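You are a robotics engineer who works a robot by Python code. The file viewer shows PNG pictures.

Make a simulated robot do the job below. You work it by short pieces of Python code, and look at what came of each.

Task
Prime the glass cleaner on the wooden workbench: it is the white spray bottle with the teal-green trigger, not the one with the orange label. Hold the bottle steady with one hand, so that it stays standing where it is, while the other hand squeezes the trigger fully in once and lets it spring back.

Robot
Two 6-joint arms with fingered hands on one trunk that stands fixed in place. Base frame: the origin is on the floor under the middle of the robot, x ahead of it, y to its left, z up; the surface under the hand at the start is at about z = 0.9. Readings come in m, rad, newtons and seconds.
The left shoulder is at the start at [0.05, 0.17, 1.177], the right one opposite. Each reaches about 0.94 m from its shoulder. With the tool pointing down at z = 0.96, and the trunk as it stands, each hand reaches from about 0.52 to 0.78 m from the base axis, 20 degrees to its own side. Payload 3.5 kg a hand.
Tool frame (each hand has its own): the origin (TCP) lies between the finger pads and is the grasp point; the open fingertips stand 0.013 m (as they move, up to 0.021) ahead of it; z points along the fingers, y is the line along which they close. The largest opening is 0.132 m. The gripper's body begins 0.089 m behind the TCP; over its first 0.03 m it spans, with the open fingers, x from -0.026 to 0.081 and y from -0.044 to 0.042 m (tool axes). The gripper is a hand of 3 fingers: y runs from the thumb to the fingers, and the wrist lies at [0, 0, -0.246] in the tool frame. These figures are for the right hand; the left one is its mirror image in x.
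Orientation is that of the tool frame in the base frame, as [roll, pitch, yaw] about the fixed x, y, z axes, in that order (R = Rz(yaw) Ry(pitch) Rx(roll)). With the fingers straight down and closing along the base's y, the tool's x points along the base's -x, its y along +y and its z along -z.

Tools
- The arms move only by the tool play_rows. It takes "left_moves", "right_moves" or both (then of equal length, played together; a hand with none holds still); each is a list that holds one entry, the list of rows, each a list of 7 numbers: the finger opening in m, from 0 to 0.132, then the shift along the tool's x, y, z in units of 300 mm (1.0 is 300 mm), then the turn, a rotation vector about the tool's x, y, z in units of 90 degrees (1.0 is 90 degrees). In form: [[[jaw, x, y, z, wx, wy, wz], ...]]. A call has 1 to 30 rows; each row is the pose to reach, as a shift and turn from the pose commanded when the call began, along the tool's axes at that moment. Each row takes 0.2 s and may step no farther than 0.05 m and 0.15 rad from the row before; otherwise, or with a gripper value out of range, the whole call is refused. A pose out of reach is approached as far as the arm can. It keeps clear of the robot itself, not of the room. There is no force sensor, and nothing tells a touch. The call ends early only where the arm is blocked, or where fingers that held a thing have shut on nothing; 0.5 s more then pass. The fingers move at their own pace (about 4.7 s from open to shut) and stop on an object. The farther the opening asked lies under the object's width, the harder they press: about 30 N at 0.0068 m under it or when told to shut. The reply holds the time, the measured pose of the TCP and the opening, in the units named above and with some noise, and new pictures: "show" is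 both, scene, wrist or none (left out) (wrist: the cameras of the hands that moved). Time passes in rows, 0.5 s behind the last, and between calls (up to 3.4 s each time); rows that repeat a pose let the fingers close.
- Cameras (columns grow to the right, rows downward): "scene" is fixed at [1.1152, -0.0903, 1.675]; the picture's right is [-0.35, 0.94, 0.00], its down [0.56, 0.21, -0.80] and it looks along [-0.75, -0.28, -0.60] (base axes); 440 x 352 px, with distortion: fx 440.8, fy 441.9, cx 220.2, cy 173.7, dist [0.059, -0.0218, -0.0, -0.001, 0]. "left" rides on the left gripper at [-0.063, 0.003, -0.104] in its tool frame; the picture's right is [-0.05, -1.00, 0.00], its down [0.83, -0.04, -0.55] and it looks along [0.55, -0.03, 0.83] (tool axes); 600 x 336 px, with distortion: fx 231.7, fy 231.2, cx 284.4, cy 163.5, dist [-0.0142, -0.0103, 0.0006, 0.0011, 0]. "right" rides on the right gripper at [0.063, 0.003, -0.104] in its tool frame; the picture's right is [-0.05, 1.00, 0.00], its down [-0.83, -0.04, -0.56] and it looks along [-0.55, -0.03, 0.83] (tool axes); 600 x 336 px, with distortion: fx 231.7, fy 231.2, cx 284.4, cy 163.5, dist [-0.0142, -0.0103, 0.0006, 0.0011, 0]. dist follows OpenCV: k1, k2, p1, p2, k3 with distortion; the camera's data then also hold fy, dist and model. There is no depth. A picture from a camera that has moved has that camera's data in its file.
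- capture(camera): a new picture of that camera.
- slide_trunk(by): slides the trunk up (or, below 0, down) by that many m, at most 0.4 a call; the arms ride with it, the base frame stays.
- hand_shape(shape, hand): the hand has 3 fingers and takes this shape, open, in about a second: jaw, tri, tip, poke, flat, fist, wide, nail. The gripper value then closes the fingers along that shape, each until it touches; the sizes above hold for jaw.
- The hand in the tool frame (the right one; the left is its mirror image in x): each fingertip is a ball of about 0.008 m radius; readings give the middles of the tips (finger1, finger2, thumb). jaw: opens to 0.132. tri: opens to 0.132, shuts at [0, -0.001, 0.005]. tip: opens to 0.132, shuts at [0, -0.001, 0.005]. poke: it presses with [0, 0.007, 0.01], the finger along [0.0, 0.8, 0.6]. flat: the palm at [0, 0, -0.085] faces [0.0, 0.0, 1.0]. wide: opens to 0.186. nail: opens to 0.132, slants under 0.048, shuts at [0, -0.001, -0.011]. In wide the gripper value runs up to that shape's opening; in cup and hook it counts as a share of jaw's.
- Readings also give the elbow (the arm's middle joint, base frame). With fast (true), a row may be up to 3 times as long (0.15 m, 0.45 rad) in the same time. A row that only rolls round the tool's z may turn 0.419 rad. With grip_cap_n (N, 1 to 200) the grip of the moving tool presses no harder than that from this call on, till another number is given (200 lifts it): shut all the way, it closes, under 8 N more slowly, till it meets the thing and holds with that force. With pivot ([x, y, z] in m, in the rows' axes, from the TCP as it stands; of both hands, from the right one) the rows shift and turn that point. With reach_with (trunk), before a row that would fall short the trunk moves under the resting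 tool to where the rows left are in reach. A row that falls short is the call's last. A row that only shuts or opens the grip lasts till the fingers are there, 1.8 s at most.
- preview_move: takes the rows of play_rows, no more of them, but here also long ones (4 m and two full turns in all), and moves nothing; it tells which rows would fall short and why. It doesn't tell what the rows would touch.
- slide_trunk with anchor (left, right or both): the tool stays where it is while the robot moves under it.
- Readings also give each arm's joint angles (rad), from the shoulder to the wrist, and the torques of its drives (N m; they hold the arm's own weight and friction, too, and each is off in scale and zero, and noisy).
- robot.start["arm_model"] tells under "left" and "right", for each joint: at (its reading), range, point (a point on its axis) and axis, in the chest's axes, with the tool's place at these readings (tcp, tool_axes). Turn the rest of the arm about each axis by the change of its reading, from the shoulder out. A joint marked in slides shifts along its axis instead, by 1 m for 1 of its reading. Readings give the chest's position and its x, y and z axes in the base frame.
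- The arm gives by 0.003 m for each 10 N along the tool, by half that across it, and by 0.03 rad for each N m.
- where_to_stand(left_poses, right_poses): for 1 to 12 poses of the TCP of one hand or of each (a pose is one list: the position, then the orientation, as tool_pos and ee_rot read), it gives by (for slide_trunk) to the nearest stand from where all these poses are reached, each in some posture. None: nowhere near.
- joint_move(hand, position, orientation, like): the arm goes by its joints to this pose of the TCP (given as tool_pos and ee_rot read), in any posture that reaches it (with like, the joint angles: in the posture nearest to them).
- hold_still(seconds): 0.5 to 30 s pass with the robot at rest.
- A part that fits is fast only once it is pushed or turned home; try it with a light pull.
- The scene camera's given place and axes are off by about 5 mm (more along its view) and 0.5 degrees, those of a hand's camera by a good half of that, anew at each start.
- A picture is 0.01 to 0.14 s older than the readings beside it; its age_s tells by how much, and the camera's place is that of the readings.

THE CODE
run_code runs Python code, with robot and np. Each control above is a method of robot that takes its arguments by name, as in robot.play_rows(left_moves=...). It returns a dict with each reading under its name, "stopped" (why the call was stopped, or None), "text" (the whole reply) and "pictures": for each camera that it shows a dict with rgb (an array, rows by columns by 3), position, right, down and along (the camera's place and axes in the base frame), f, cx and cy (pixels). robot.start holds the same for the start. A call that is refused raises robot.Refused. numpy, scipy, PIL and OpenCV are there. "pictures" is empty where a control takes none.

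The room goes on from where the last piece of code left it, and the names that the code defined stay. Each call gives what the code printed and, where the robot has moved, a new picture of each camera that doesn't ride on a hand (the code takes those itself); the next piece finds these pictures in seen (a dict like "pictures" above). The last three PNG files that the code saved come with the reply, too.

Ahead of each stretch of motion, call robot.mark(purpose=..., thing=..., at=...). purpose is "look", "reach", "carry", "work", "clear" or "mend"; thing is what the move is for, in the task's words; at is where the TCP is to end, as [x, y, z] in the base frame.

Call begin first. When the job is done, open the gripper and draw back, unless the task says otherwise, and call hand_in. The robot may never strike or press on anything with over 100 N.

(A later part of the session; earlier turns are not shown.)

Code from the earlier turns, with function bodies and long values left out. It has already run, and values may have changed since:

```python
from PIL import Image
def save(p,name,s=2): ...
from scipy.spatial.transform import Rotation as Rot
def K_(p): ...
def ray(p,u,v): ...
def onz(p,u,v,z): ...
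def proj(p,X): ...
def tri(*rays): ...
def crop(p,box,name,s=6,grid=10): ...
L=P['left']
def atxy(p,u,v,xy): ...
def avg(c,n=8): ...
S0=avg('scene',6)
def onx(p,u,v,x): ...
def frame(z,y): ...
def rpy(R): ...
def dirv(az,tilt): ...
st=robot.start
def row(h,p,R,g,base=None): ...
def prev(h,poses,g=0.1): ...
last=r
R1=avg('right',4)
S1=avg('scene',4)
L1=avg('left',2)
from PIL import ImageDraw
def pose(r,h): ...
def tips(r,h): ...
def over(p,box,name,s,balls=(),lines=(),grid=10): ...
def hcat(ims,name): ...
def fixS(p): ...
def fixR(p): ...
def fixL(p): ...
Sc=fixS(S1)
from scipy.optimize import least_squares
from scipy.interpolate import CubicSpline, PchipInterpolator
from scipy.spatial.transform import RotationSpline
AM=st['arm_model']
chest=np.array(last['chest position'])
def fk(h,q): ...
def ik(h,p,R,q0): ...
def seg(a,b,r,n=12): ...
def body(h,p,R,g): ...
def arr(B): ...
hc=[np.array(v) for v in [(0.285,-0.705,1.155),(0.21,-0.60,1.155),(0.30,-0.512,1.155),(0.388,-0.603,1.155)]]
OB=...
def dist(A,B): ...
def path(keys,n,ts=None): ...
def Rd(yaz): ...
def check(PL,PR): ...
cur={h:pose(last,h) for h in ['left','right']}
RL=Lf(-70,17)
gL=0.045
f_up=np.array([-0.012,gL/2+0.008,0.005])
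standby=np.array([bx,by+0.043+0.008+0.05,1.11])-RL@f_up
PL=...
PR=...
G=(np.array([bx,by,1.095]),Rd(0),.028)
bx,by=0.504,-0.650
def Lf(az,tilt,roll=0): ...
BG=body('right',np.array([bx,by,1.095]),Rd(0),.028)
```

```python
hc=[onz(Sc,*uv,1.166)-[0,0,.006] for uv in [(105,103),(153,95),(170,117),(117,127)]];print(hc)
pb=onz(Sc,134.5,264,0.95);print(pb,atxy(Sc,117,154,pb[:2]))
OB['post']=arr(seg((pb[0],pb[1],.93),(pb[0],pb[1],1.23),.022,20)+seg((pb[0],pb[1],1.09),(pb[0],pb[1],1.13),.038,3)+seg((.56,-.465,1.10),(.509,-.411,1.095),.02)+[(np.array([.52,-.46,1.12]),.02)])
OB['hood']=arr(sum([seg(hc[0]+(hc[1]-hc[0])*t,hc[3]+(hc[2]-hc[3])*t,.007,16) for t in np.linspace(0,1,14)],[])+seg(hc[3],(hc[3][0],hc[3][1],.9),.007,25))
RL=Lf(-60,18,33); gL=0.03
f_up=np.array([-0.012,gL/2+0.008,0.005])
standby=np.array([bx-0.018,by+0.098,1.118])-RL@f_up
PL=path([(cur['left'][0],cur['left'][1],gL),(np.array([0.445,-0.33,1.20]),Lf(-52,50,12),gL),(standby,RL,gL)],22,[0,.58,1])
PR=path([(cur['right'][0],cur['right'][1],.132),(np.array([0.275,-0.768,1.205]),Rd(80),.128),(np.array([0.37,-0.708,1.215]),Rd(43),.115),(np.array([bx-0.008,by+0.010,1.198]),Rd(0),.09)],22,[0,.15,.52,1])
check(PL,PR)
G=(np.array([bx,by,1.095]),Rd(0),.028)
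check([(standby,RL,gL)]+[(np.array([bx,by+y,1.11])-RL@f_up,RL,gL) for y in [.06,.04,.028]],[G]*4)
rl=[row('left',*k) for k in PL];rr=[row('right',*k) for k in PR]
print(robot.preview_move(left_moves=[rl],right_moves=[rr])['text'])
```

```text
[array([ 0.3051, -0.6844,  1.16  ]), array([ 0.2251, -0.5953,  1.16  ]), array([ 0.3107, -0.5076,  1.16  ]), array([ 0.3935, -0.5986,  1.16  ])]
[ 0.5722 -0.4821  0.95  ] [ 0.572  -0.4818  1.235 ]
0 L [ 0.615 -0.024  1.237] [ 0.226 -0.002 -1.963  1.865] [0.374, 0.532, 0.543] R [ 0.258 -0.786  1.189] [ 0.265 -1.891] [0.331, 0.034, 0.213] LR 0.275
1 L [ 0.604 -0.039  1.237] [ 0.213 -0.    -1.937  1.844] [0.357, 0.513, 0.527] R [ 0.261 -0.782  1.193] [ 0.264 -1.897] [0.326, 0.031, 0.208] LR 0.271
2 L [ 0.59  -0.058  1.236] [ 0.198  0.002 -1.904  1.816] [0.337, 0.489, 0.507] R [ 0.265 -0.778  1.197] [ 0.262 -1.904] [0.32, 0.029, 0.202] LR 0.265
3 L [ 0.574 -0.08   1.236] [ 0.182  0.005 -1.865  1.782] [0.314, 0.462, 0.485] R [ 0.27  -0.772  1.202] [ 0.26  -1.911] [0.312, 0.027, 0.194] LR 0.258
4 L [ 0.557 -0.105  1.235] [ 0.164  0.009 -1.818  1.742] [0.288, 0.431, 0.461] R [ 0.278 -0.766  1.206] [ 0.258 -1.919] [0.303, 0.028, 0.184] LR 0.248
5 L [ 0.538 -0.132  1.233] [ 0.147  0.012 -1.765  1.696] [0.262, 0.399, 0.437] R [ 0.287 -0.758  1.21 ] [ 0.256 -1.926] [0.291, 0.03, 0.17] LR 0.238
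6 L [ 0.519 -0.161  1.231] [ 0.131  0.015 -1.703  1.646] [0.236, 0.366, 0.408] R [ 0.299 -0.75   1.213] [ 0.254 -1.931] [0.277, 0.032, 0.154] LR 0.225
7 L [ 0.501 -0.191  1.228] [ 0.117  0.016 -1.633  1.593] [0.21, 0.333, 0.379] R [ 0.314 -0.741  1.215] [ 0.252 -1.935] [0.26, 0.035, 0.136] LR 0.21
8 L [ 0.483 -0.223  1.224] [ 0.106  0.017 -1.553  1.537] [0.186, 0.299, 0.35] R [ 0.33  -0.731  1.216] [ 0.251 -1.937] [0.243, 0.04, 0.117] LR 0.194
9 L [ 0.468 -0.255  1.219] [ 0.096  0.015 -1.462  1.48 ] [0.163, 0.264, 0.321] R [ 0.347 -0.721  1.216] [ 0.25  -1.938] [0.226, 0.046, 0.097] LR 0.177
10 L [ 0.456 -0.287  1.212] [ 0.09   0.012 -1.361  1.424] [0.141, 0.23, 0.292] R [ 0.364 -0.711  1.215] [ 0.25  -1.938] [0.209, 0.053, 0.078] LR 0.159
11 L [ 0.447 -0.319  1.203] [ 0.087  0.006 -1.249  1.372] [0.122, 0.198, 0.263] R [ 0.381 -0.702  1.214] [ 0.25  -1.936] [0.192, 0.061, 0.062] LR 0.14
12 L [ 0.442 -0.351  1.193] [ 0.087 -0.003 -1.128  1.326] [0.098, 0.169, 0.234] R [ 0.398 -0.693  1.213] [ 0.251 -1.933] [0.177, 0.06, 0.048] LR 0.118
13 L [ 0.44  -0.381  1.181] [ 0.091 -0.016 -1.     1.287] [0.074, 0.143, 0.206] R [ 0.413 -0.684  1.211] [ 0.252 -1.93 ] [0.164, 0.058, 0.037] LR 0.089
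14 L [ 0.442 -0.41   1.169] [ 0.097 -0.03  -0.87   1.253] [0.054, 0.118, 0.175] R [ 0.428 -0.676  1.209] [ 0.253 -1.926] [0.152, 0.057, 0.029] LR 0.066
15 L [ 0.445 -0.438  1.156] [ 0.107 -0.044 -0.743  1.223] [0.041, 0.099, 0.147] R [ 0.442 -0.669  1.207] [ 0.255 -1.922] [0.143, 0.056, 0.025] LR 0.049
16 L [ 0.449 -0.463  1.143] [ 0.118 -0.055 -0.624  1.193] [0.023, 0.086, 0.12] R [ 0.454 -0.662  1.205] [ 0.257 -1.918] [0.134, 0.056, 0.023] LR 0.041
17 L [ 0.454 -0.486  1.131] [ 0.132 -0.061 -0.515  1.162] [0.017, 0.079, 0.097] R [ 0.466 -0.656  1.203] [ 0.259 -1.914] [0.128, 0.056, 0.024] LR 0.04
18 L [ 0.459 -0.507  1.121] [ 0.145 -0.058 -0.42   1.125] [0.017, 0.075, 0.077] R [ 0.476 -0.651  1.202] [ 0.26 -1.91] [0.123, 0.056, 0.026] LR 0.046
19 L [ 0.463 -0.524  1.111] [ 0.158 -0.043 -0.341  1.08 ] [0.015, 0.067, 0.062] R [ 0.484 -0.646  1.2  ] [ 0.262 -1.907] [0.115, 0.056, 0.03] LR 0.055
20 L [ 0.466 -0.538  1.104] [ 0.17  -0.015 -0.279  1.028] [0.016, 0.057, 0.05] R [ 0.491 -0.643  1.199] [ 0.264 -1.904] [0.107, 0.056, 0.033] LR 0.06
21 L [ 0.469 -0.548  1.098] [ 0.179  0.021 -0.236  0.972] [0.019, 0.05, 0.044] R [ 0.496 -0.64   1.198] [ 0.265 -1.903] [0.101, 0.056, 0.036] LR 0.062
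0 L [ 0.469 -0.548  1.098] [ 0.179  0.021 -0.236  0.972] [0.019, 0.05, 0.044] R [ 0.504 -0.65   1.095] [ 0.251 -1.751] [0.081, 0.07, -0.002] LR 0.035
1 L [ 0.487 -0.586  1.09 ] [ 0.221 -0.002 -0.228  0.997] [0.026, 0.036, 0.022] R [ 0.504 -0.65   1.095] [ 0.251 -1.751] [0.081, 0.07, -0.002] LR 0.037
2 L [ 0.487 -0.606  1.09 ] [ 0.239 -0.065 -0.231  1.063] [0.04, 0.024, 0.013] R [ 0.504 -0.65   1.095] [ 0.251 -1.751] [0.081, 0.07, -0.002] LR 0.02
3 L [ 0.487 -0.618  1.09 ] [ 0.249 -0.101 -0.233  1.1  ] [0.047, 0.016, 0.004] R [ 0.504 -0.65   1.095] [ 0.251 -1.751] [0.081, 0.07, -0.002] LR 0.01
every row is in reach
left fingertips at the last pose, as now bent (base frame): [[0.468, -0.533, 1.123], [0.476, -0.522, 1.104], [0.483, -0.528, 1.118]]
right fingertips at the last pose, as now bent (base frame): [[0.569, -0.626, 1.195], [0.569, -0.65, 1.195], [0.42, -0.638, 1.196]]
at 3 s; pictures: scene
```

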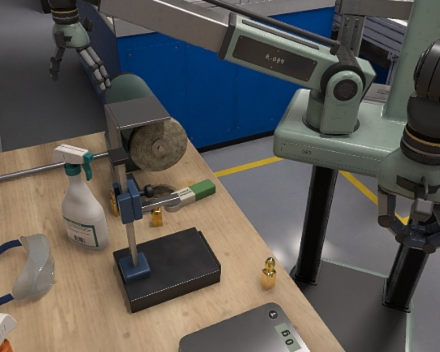

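```python
standby=np.array([bx-0.026,by+0.098,1.118])-RL@f_up
PL=path([(cur['left'][0],cur['left'][1],gL),(np.array([0.425,-0.33,1.205]),Lf(-58,50,12),gL),(standby,RL,gL)],22,[0,.58,1])
PLg=[(p,R,max(gL,.132-.0056*i)) for i,(p,R,g) in enumerate(PL)]
cl=np.array([[dist(body('left',*l),o) for o in list(OB.values())+[body('right',*r_)]] for l,r_ in zip(PLg,PR)]);print(cl.min(0))
assert cl.min()>0.02
def play(PL=None,PR=None,**kw):
    global last
    a={}
    if PL: a['left_moves']=[[row('left',*k) for k in PL]]
    if PR: a['right_moves']=[[row('right',*k) for k in PR]]
    last=robot.play_rows(**a,**kw); print(last['text'])
    for h,Pp in (('left',PL),('right',PR)):
        if Pp:
            cur[h]=(np.array(Pp[-1][0]),Pp[-1][1]) if not last['stopped'] else pose(last,h)
            m=pose(last,h);print(h,'err',m[0]-Pp[-1][0],Rot.from_matrix(m[1]@Pp[-1][1].T).as_rotvec())
    return last
t=robot.preview_move(left_moves=[[row('left',*k) for k in PL]],right_moves=[[row('right',*k) for k in PR]])['text'];print(t)
assert t.startswith('every row')
robot.mark(purpose='mend',thing='left hand shape for the trigger',at=cur['left'][0].tolist())
last=robot.hand_shape(shape='jaw',hand='left')
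robot.mark(purpose='reach',thing='glass cleaner spray bottle',at=PR[-1][0].tolist())
play(PL,PR)
L2=fixL(avg('left',4));R2=fixR(avg('right',4));S2=fixS(avg('scene',5))
save(L2,'a.png');save(R2,'b.png');crop(S2,(20,80,220,270),'c.png',5)
```

```text
[0.0234 0.0448 0.0462 0.0348]
every row is in reach
left fingertips at the last pose, as now bent (base frame): [[0.46, -0.533, 1.123], [0.468, -0.522, 1.104], [0.475, -0.528, 1.118]]
right fingertips at the last pose, as now bent (base frame): [[0.569, -0.626, 1.195], [0.569, -0.65, 1.195], [0.42, -0.638, 1.196]]
clock: 9.4
left_tool_pos: [0.4605, -0.5476, 1.0994]
left_ee_rot: [2.107, 0.923, 0.968]
left_grip_width: 0.0304
left_shape: jaw
left_fingertips: [[-0.0118, 0.023, 0.005], [0.0119, 0.0234, 0.0048], [-0.0002, -0.0243, 0.004]]
left_joint angles: [-1.052, 1.496, 0.0, 0.173, -0.019, -0.237, 1.016]
left_joint torques: [0.67, 15.13, -0.23, -0.98, -0.05, 0.97, -0.02]
left_elbow: [0.2949, -0.2564, 1.1843]
right_tool_pos: [0.4955, -0.639, 1.2007]
right_ee_rot: [-3.14, 0.002, 1.574]
right_grip_width: 0.0853
right_shape: jaw
right_fingertips: [[0.0115, 0.0532, 0.0049], [-0.0117, 0.0531, 0.0052], [-0.0002, -0.0541, 0.0044]]
right_joint angles: [0.808, 1.909, 0.0, 0.264, -0.002, -1.908, -0.813]
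right_joint torques: [0.11, 21.59, 0.14, 5.94, 0.03, 0.05, -0.03]
right_elbow: [0.4303, -0.5717, 1.4141]
left joints allow a turn about the tool's z of: [4.014, -1.92]
right joints allow a turn about the tool's z of: [3.665, -2.094]
trunk travel left (down, up): [-0.707, 0.003]
chest position: [0.0006, -0.0013, 1.2205]
chest axes: [[1.0, 0.0, 0.0001], [0.0, 1.0, 0.0012], [-0.0001, -0.0012, 1.0]]
left err [-0.0006  0.0006  0.0013] [-0.0003 -0.001   0.0016]
right err [-0.0005  0.001   0.0027] [-0.002   0.0016  0.0032]
at 9 s; pictures: scene, a.png, b.png, c.png
```

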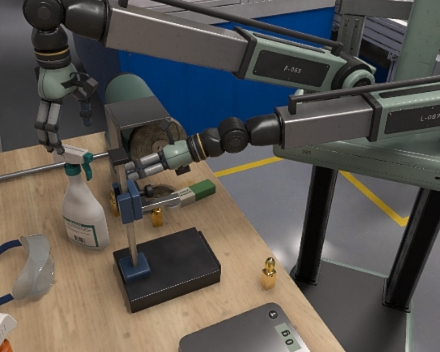

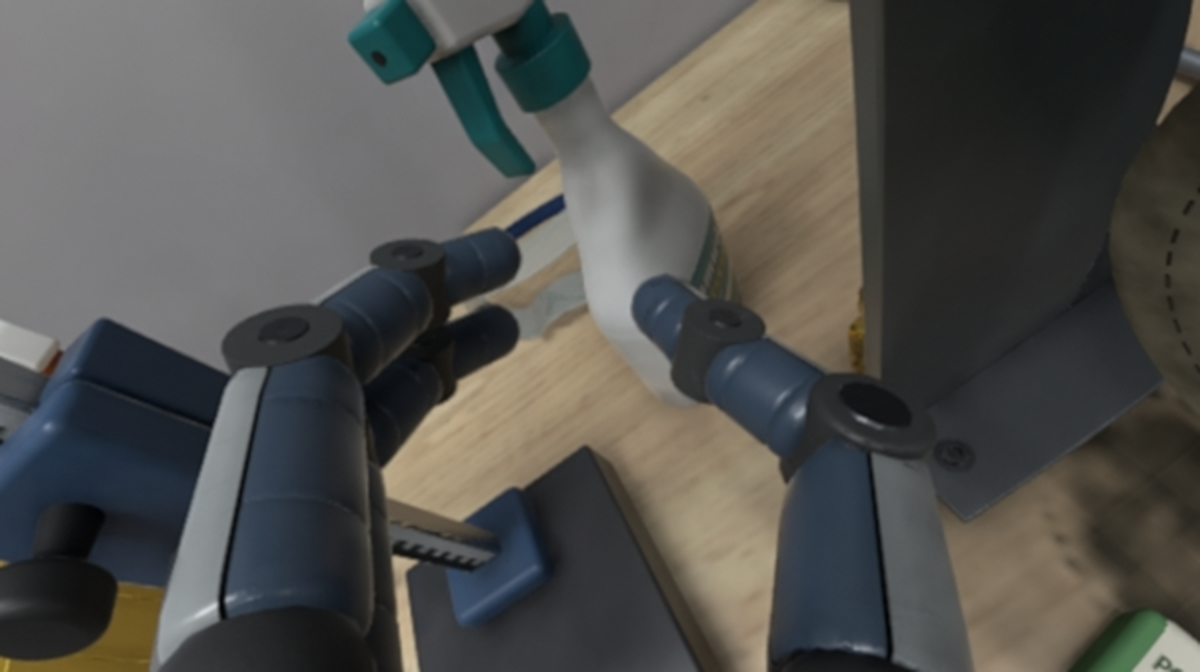

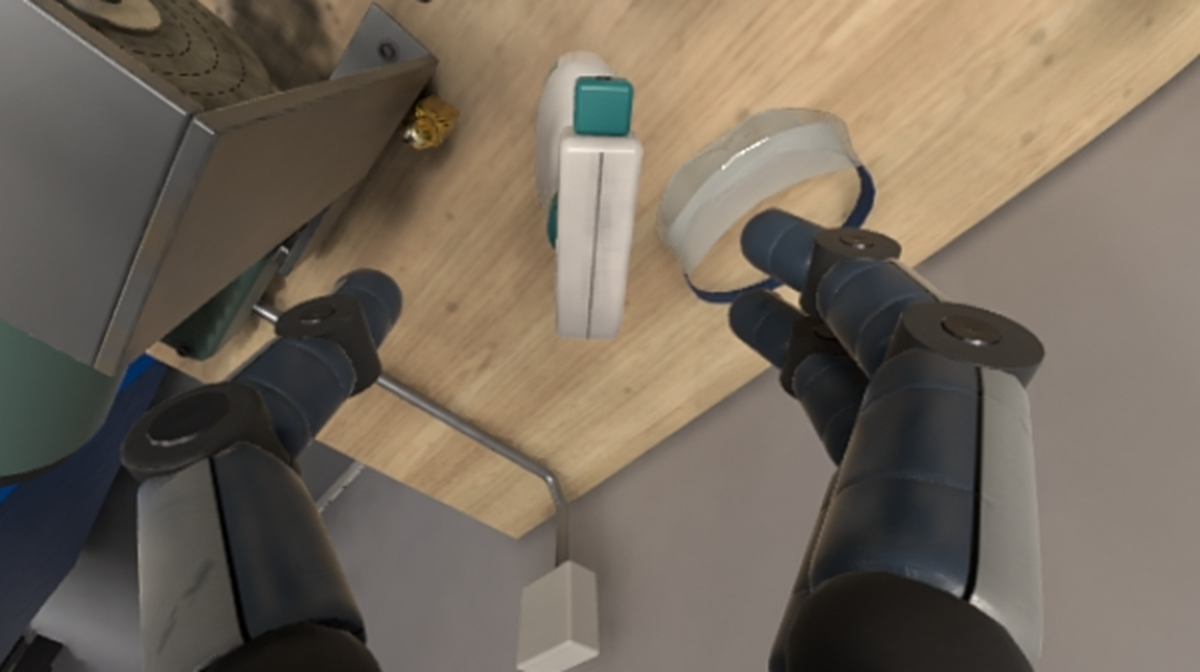

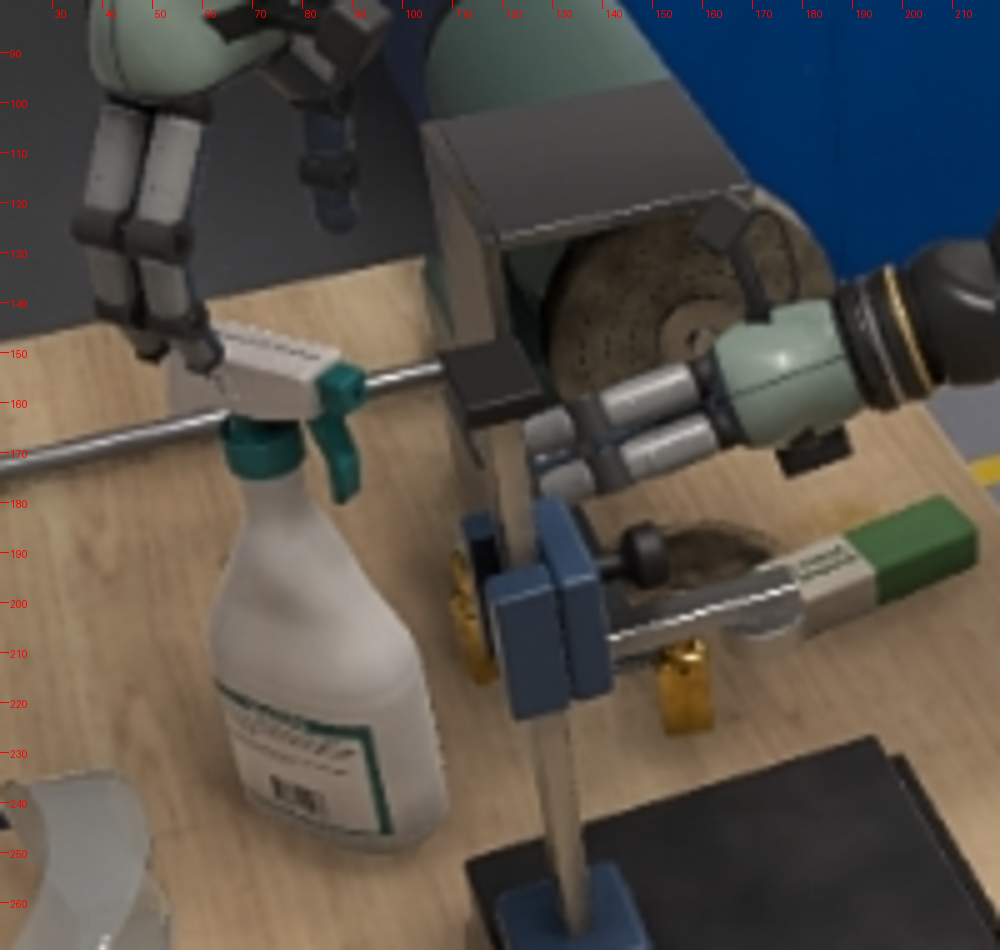

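```python
r2=last
print('nozzle hole',tri(ray(S2,91,158),ray(L2,189,29),ray(R2,301.5,38.5)))
print('ridge front',tri(ray(S2,83.5,151),ray(R2,300.7,76)))
print('ridge back',tri(ray(S2,60,145.3),ray(R2,293.7,166)))
print('trig tip -x',tri(ray(S2,91.7,177),ray(L2,264,86)))
print('trig tip +x',tri(ray(S2,88.3,180.5),ray(L2,253,88)))
def circ(c,r): t=np.linspace(0,2*np.pi,40); return np.c_[c[0]+r*np.cos(t),c[1]+r*np.sin(t),np.full(40,c[2])]
prof=np.array([(0.0395,1.1326),(0.0435,1.1138),(0.040,1.0952)])
def model(bx,by,dz=0,prof=prof):
    return [circ((bx,by,1.1064+dz),.0175),circ((bx,by,1.124+dz),.0175),circ((bx,by,1.081+dz),.014)]+[[(bx+s,by+y,z+dz) for y,z in prof] for s in (-.006,.006)]
over(L2,(165,0,375,200),'a.png',5,[(t,.008) for t in tips(last,'left')],model(bx,by))
over(R2,(150,20,420,190),'b.png',5,[(t,.008) for t in tips(last,'right')],model(bx,by))
over(S2,(35,105,125,200),'c.png',10,[(t,.008) for t in tips(last,'right')],model(bx,by))
```

```text
nozzle hole (array([ 0.5082, -0.5918,  1.1583]), [0.0003, 0.0003, 0.0004])
ridge front (array([ 0.5064, -0.6092,  1.1699]), [0.0004, 0.0004])
ridge back (array([ 0.5007, -0.6718,  1.1666]), [0.0014, 0.0014])
trig tip -x (array([ 0.5015, -0.6062,  1.1008]), [0.0, 0.0])
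trig tip +x (array([ 0.5133, -0.6072,  1.1   ]), [0.0004, 0.0004])
at 9 s; pictures: a.png, b.png, c.png
```

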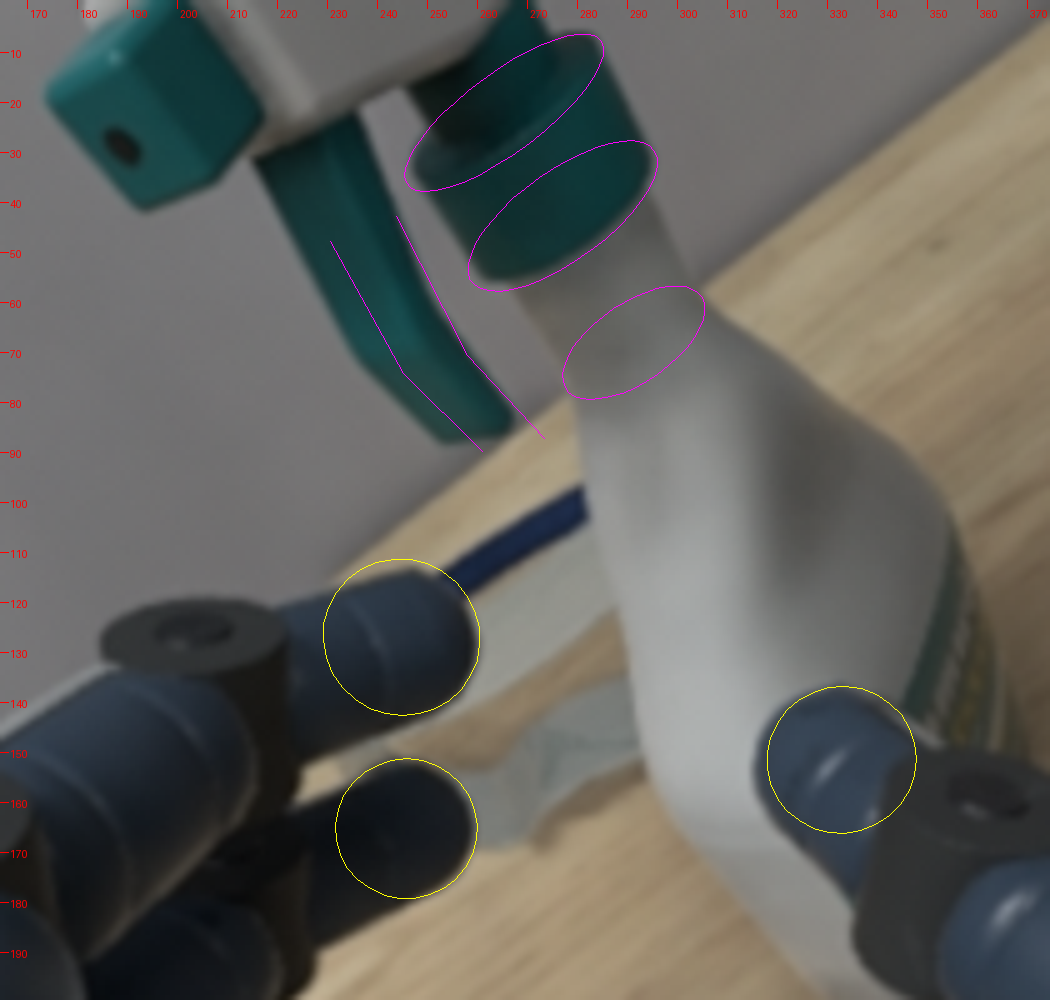

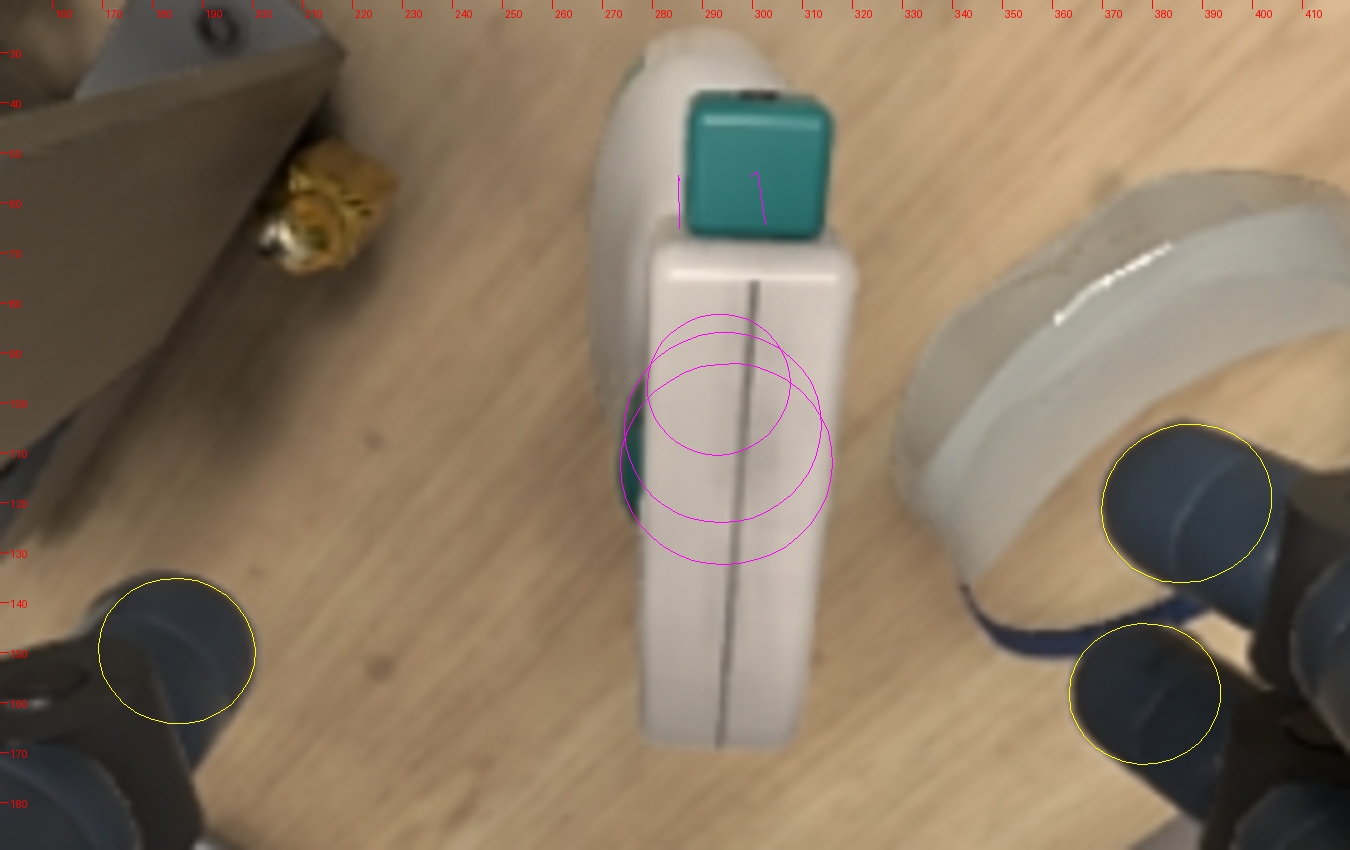

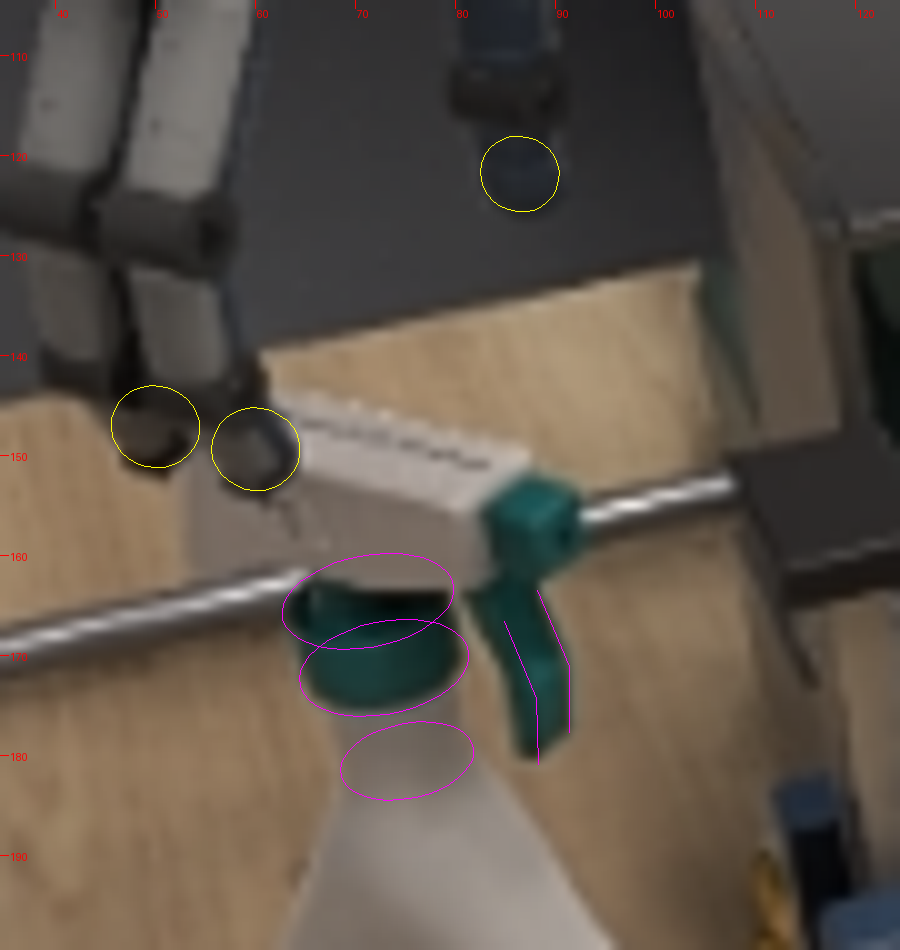

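```python
bx,by=0.5033,-0.650
Gp=np.array([0.5022,-0.6507,1.094])
robot.mark(purpose='reach',thing='glass cleaner spray bottle (hold it steady by the neck)',at=Gp.tolist())
PR=path([(cur['right'][0],cur['right'][1],.085),(Gp+[-0.001,0.002,0.05],Rd(-4),.065),(Gp,Rd(-5),.044)],9)
PR+=[(Gp,Rd(-5),0.036),(Gp,Rd(-5),0.0)]
play(PR=PR)
L3=fixL(avg('left',4));R3=fixR(avg('right',4));S3=fixS(avg('scene',5));r3=last
def model(bx,by): return [circ((bx,by,1.107),.017),circ((bx,by,1.124),.017),circ((bx,by,1.081),.0135)]
over(L3,(165,0,375,200),'a.png',5,[(t,.008) for t in tips(last,'right')],model(bx,by))
save(R3,'b.png')
over(S3,(25,105,135,260),'c.png',7,[(t,.008) for t in tips(last,'right')],model(bx,by))
```

```text
clock: 13.7
left_tool_pos: [0.4606, -0.5476, 1.0994]
left_ee_rot: [2.107, 0.923, 0.968]
left_grip_width: 0.0304
left_shape: jaw
left_fingertips: [[-0.0118, 0.023, 0.005], [0.0119, 0.0234, 0.0048], [-0.0002, -0.0243, 0.004]]
left_joint angles: [-1.052, 1.496, 0.0, 0.173, -0.019, -0.237, 1.016]
left_joint torques: [-0.01, 14.3, -0.12, -1.16, -0.02, 1.08, 0.06]
left_elbow: [0.2949, -0.2564, 1.1843]
right_tool_pos: [0.5023, -0.649, 1.0955]
right_ee_rot: [-3.142, -0.003, 1.483]
right_grip_width: 0.0231
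right_shape: jaw
right_fingertips: [[0.0116, 0.014, 0.0053], [-0.0123, 0.0151, 0.0042], [0.0001, -0.0213, 0.0031]]
right_joint angles: [0.813, 1.756, 0.0, 0.25, 0.0, -1.756, -0.726]
right_joint torques: [0.87, 22.12, 0.14, 2.99, -0.19, 0.08, -0.06]
right_elbow: [0.4351, -0.5775, 1.3275]
right joints allow a turn about the tool's z of: [3.665, -2.269]
trunk travel left (down, up): [-0.707, 0.003]
chest position: [0.0007, -0.0013, 1.2205]
chest axes: [[1.0, 0.0, 0.0], [0.0, 1.0, 0.0012], [0.0, -0.0012, 1.0]]
right err [0.0001 0.0017 0.0015] [ 0.003  -0.0007 -0.0005]
at 14 s; pictures: scene, a.png, b.png, c.png
```

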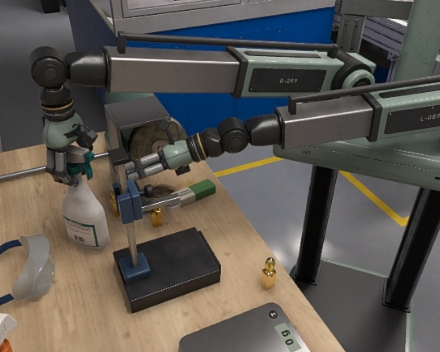

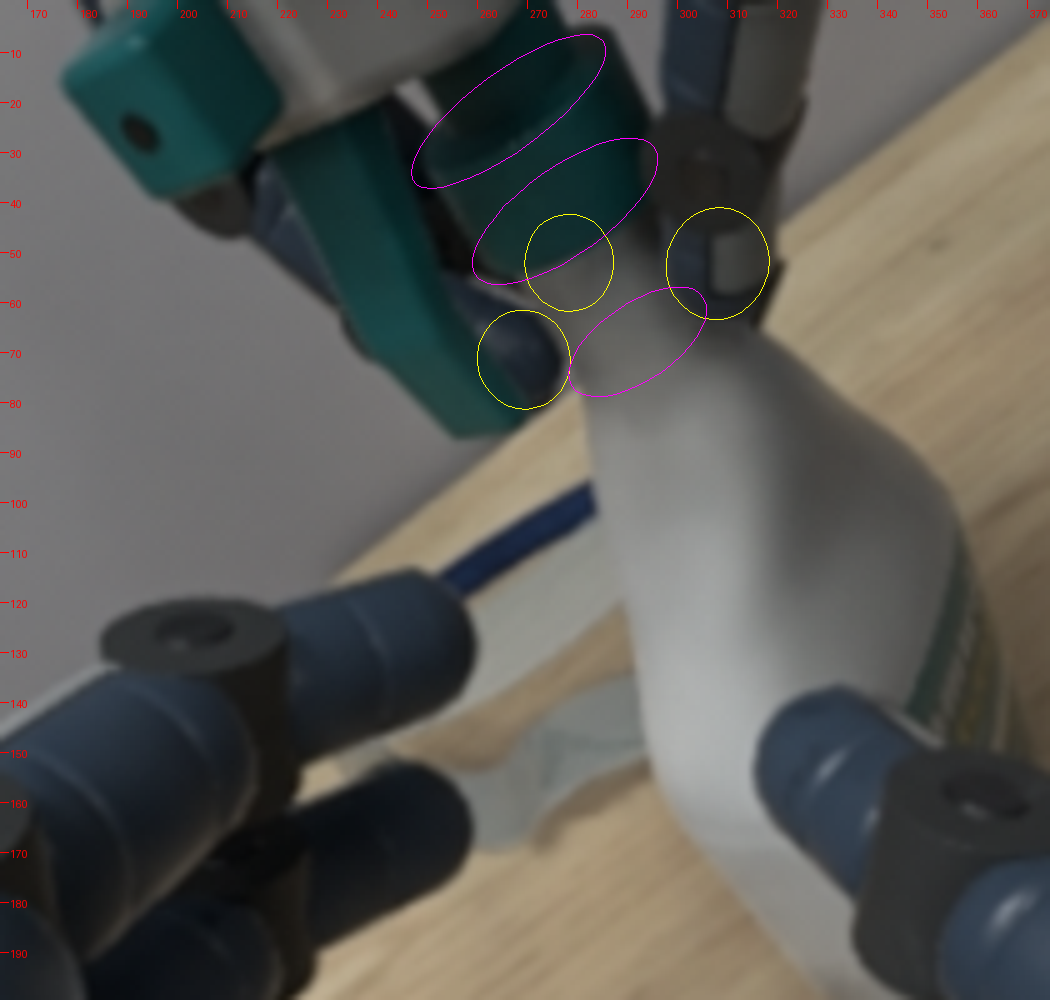

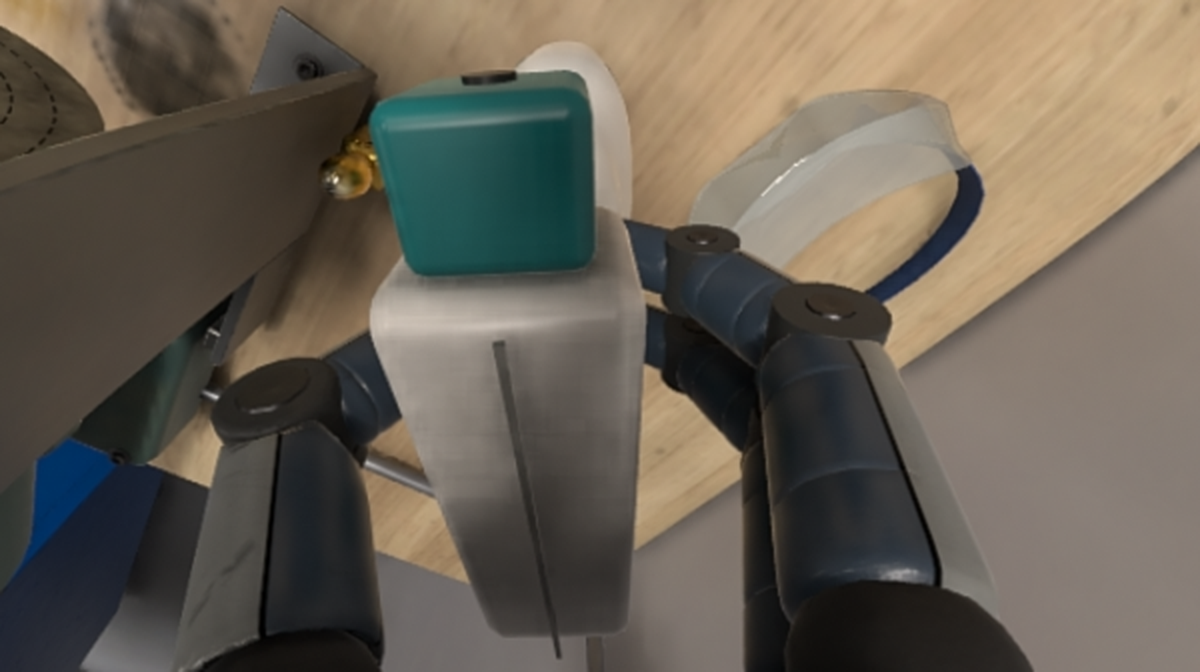

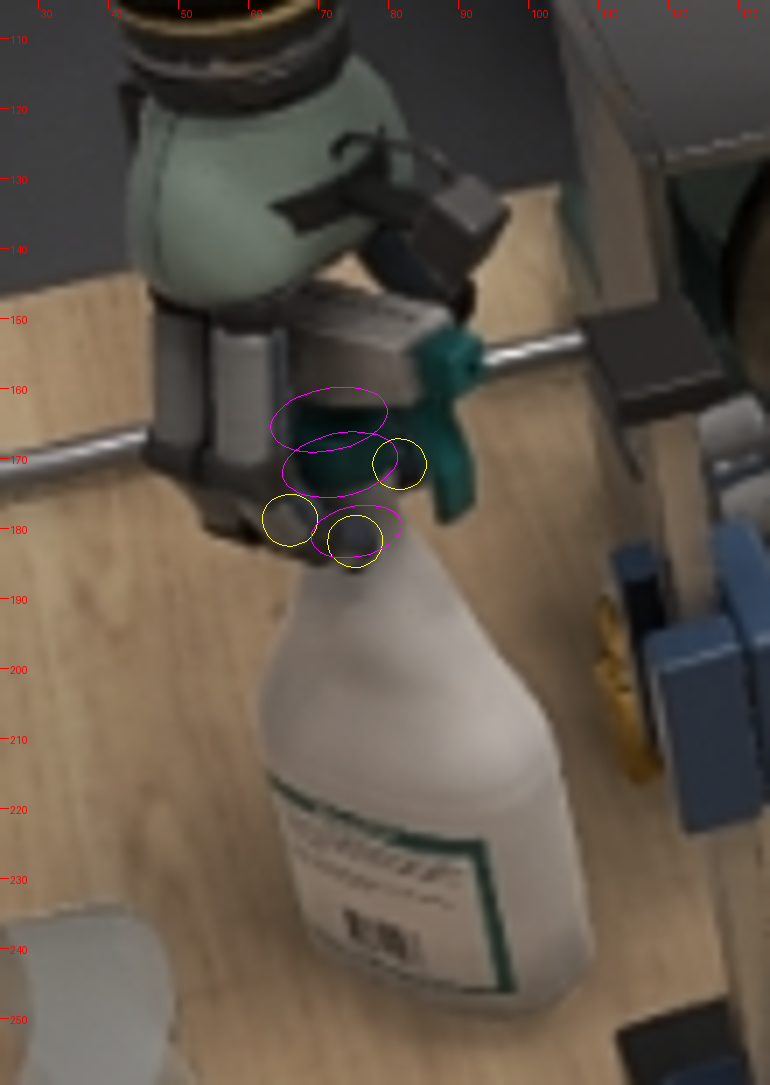

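```python
crop(S3,(70,140,105,190),'t.png',16,5);a=Image.open('t.png').copy()
crop(L3,(205,10,295,100),'t.png',10,5);b=Image.open('t.png').copy()
hcat([a,b],'a.png')
print('nozzle',tri(ray(S3,92,157),ray(L3,192.3,26.5),ray(R3,244,38)))
print('before knee +x',tri(ray(S2,87.6,173),ray(L2,236,71)),'knee -x',tri(ray(S2,91.5,170.5),ray(L2,248.5,67)))
def onplane(p,u,v,P0,n):
    o,d=ray(p,u,v); return o+d*((np.array(P0)-o)@n)/(d@n)
hd=np.radians(85);fw=np.array([np.cos(hd),np.sin(hd),0]);sd=np.array([np.sin(hd),-np.cos(hd),0]);C=np.array([bx,by,0])
for uv,s in [((215,31),.006),((236,71),.006),((253,88),.006),((264,86),-.006),((267.5,83),-.006),((252,59),-.006),((236,22),-.006)]:
    X=onplane(L2,*uv,C+s*sd,sd);print(uv,X,(X-C)@fw)
```

```text
nozzle (array([ 0.5046, -0.5916,  1.1586]), [0.0005, 0.0004, 0.0006])
before knee +x (array([ 0.5131, -0.6046,  1.1196]), [0.0004, 0.0004]) knee -x (array([ 0.5011, -0.6038,  1.1191]), [0.0007, 0.0007])
(215, 31) [ 0.5127 -0.611   1.1455] 0.03964237423479195
(236, 71) [ 0.5133 -0.6045  1.1192] 0.04623087737851216
(253, 88) [ 0.5131 -0.6073  1.1004] 0.04343439651260996
(264, 86) [ 0.5011 -0.6058  1.1011] 0.04387675077812087
(267.5, 83) [ 0.5008 -0.6103  1.0997] 0.0393574618987096
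(252, 59) [ 0.5007 -0.6112  1.1204] 0.03844866670158399
(236, 22) [ 0.5001 -0.6179  1.1428] 0.031735383784923146
at 14 s; pictures: t.png, a.png
```

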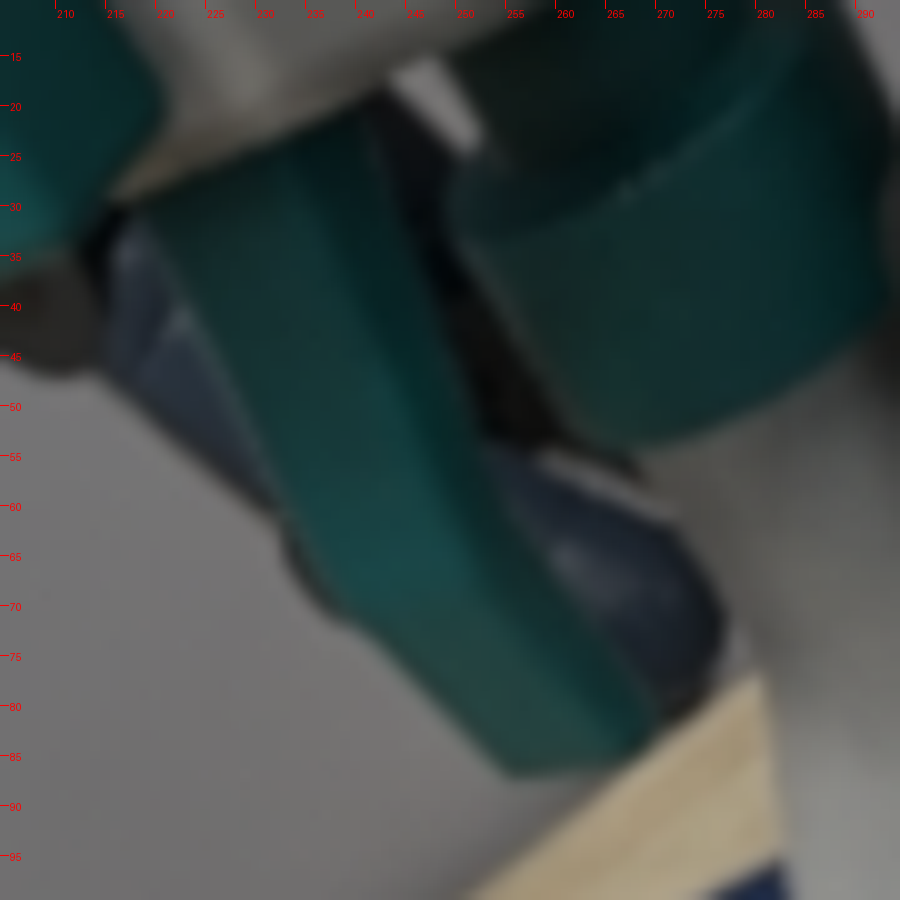

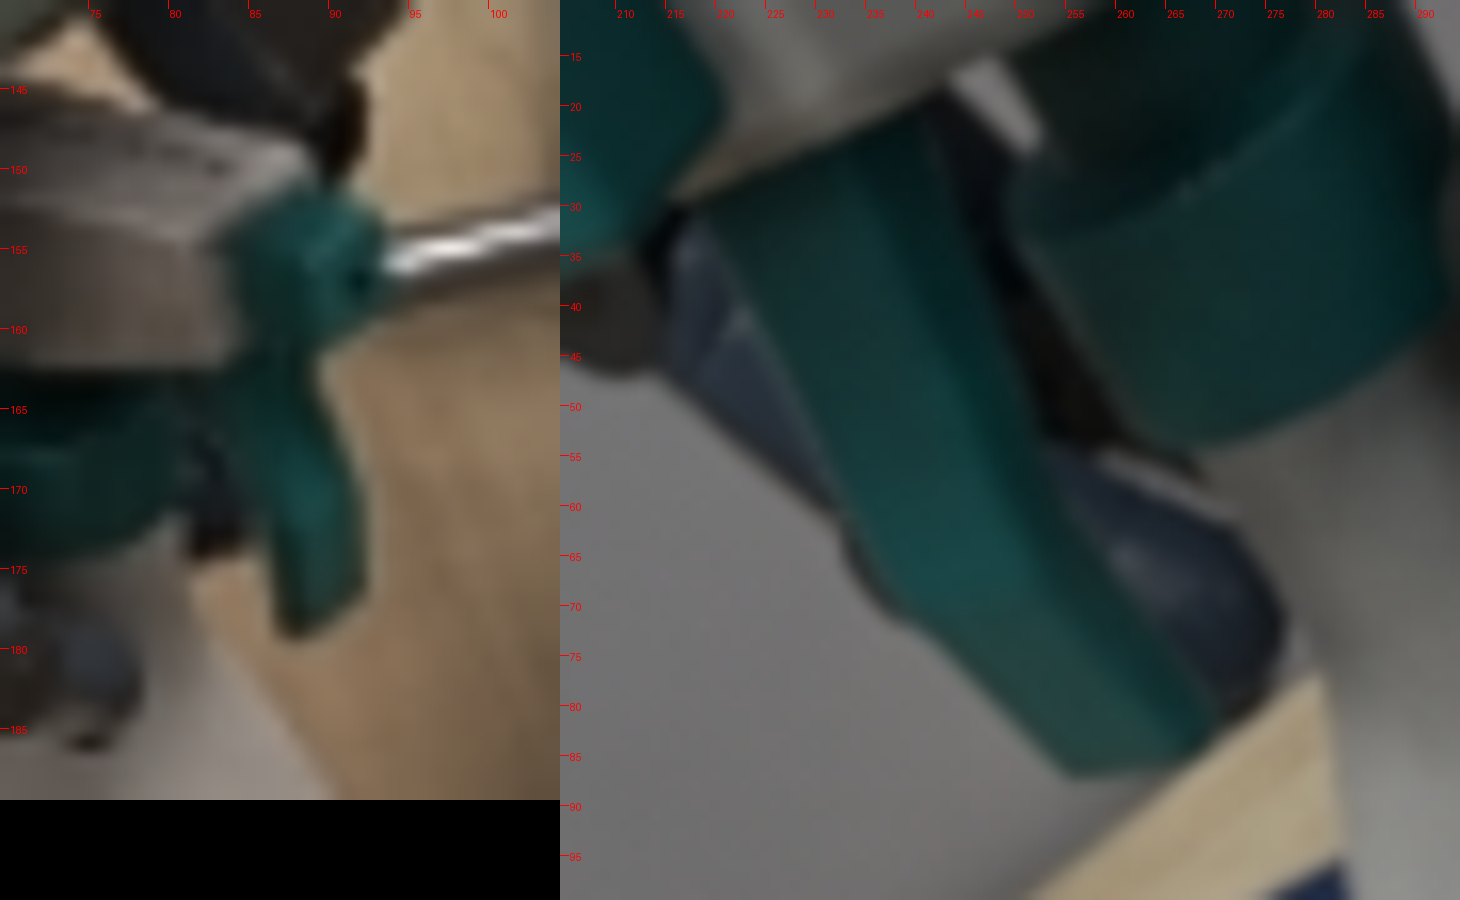

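```python
hd=np.radians(85.7);fw=np.array([np.cos(hd),np.sin(hd),0]);sd=np.array([np.sin(hd),-np.cos(hd),0]);C=np.array([0.5007,-0.6497,0])
bias=pose(last,'left')[0]-cur['left'][0];print(bias)
def LT(s,z=1.111,lat=0): return C+s*fw+lat*sd+[0,0,z]-RL@f_up-bias
robot.mark(purpose='reach',thing='teal-green trigger',at=LT(.058).tolist())
PL=path([(cur['left'][0],RL,gL),(LT(.074,1.112,-.007),RL,gL),(LT(.058),RL,gL)],6,[0,.65,1])
play(PL)
def rep():
    for h in ['left','right']:
        print(h,[((t-C)@fw).round(4) for t in tips(last,h)],[((t-C)@sd).round(4) for t in tips(last,h)],tips(last,h)[:,2])
piv=np.array([0.033,1.155])
def trig(th,ds=0,dl=0):
    pr=np.array([(0.0396,1.1455),(0.046,1.119),(0.0435,1.1005),(0.0393,1.0997),(0.0384,1.1204),(0.0317,1.1428)])-piv
    c,s=np.cos(th),np.sin(th);pr=pr@np.array([[c,-s],[s,c]])+piv
    return [[C+(a+ds)*fw+(l+dl)*sd+[0,0,z] for a,z in pr] for l in (-.006,.006)]
def look(th=0,ds=0):
    global Ln,Rn,Sn
    Ln=fixL(avg('left',4));Rn=fixR(avg('right',2));Sn=fixS(avg('scene',5))
    rep()
    over(Ln,(160,0,400,200),'a.png',5,[(t,.008) for t in tips(last,'left')][:1],trig(th,ds))
    save(Rn,'b.png')
    a=over(Sn,(40,120,150,260),'c.png',7);b=over(Sn,(65,145,115,200),'c.png',14,[(t,.008) for t in tips(last,'left')][:1],trig(th,ds));hcat([a,b],'c.png')
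    return Ln,Rn,Sn,last
V4=look()
```

```text
[-0.0005  0.0006  0.0013]
clock: 15.4
left_tool_pos: [0.4889, -0.5876, 1.0921]
left_ee_rot: [2.107, 0.923, 0.968]
left_grip_width: 0.0304
left_shape: jaw
left_fingertips: [[-0.0118, 0.023, 0.005], [0.0119, 0.0234, 0.0048], [-0.0002, -0.0243, 0.004]]
left_joint angles: [-1.045, 1.489, 0.0, 0.222, 0.009, -0.23, 0.986]
left_joint torques: [0.29, 15.95, -0.44, -1.11, -0.05, 1.06, 0.03]
left_elbow: [0.3236, -0.2969, 1.176]
right_tool_pos: [0.5023, -0.6489, 1.0955]
right_ee_rot: [-3.142, -0.003, 1.483]
right_grip_width: 0.0231
right_shape: jaw
right_fingertips: [[0.0116, 0.014, 0.0053], [-0.0123, 0.0151, 0.0042], [0.0001, -0.0213, 0.0031]]
right_joint angles: [0.813, 1.756, 0.0, 0.25, 0.0, -1.756, -0.726]
right_joint torques: [0.79, 22.14, 0.17, 3.19, -0.15, -0.03, -0.04]
right_elbow: [0.4358, -0.574, 1.3246]
left joints allow a turn about the tool's z of: [4.014, -2.094]
trunk travel left (down, up): [-0.707, 0.003]
chest position: [0.0008, -0.0015, 1.2205]
chest axes: [[1.0, 0.0, -0.0001], [0.0, 1.0, 0.0013], [0.0001, -0.0013, 1.0]]
left err [0.0003 0.0011 0.0024] [-0.0003 -0.001   0.0016]
left [0.0587, 0.0713, 0.0497] [0.0008, 0.0082, -0.0334] [1.1119 1.0933 1.0784]
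right [0.0124, -0.0116, 0.0013] [0.0157, 0.0165, -0.0198] [1.0902 1.0913 1.0924]
at 15 s; pictures: scene, a.png, b.png, c.png
```

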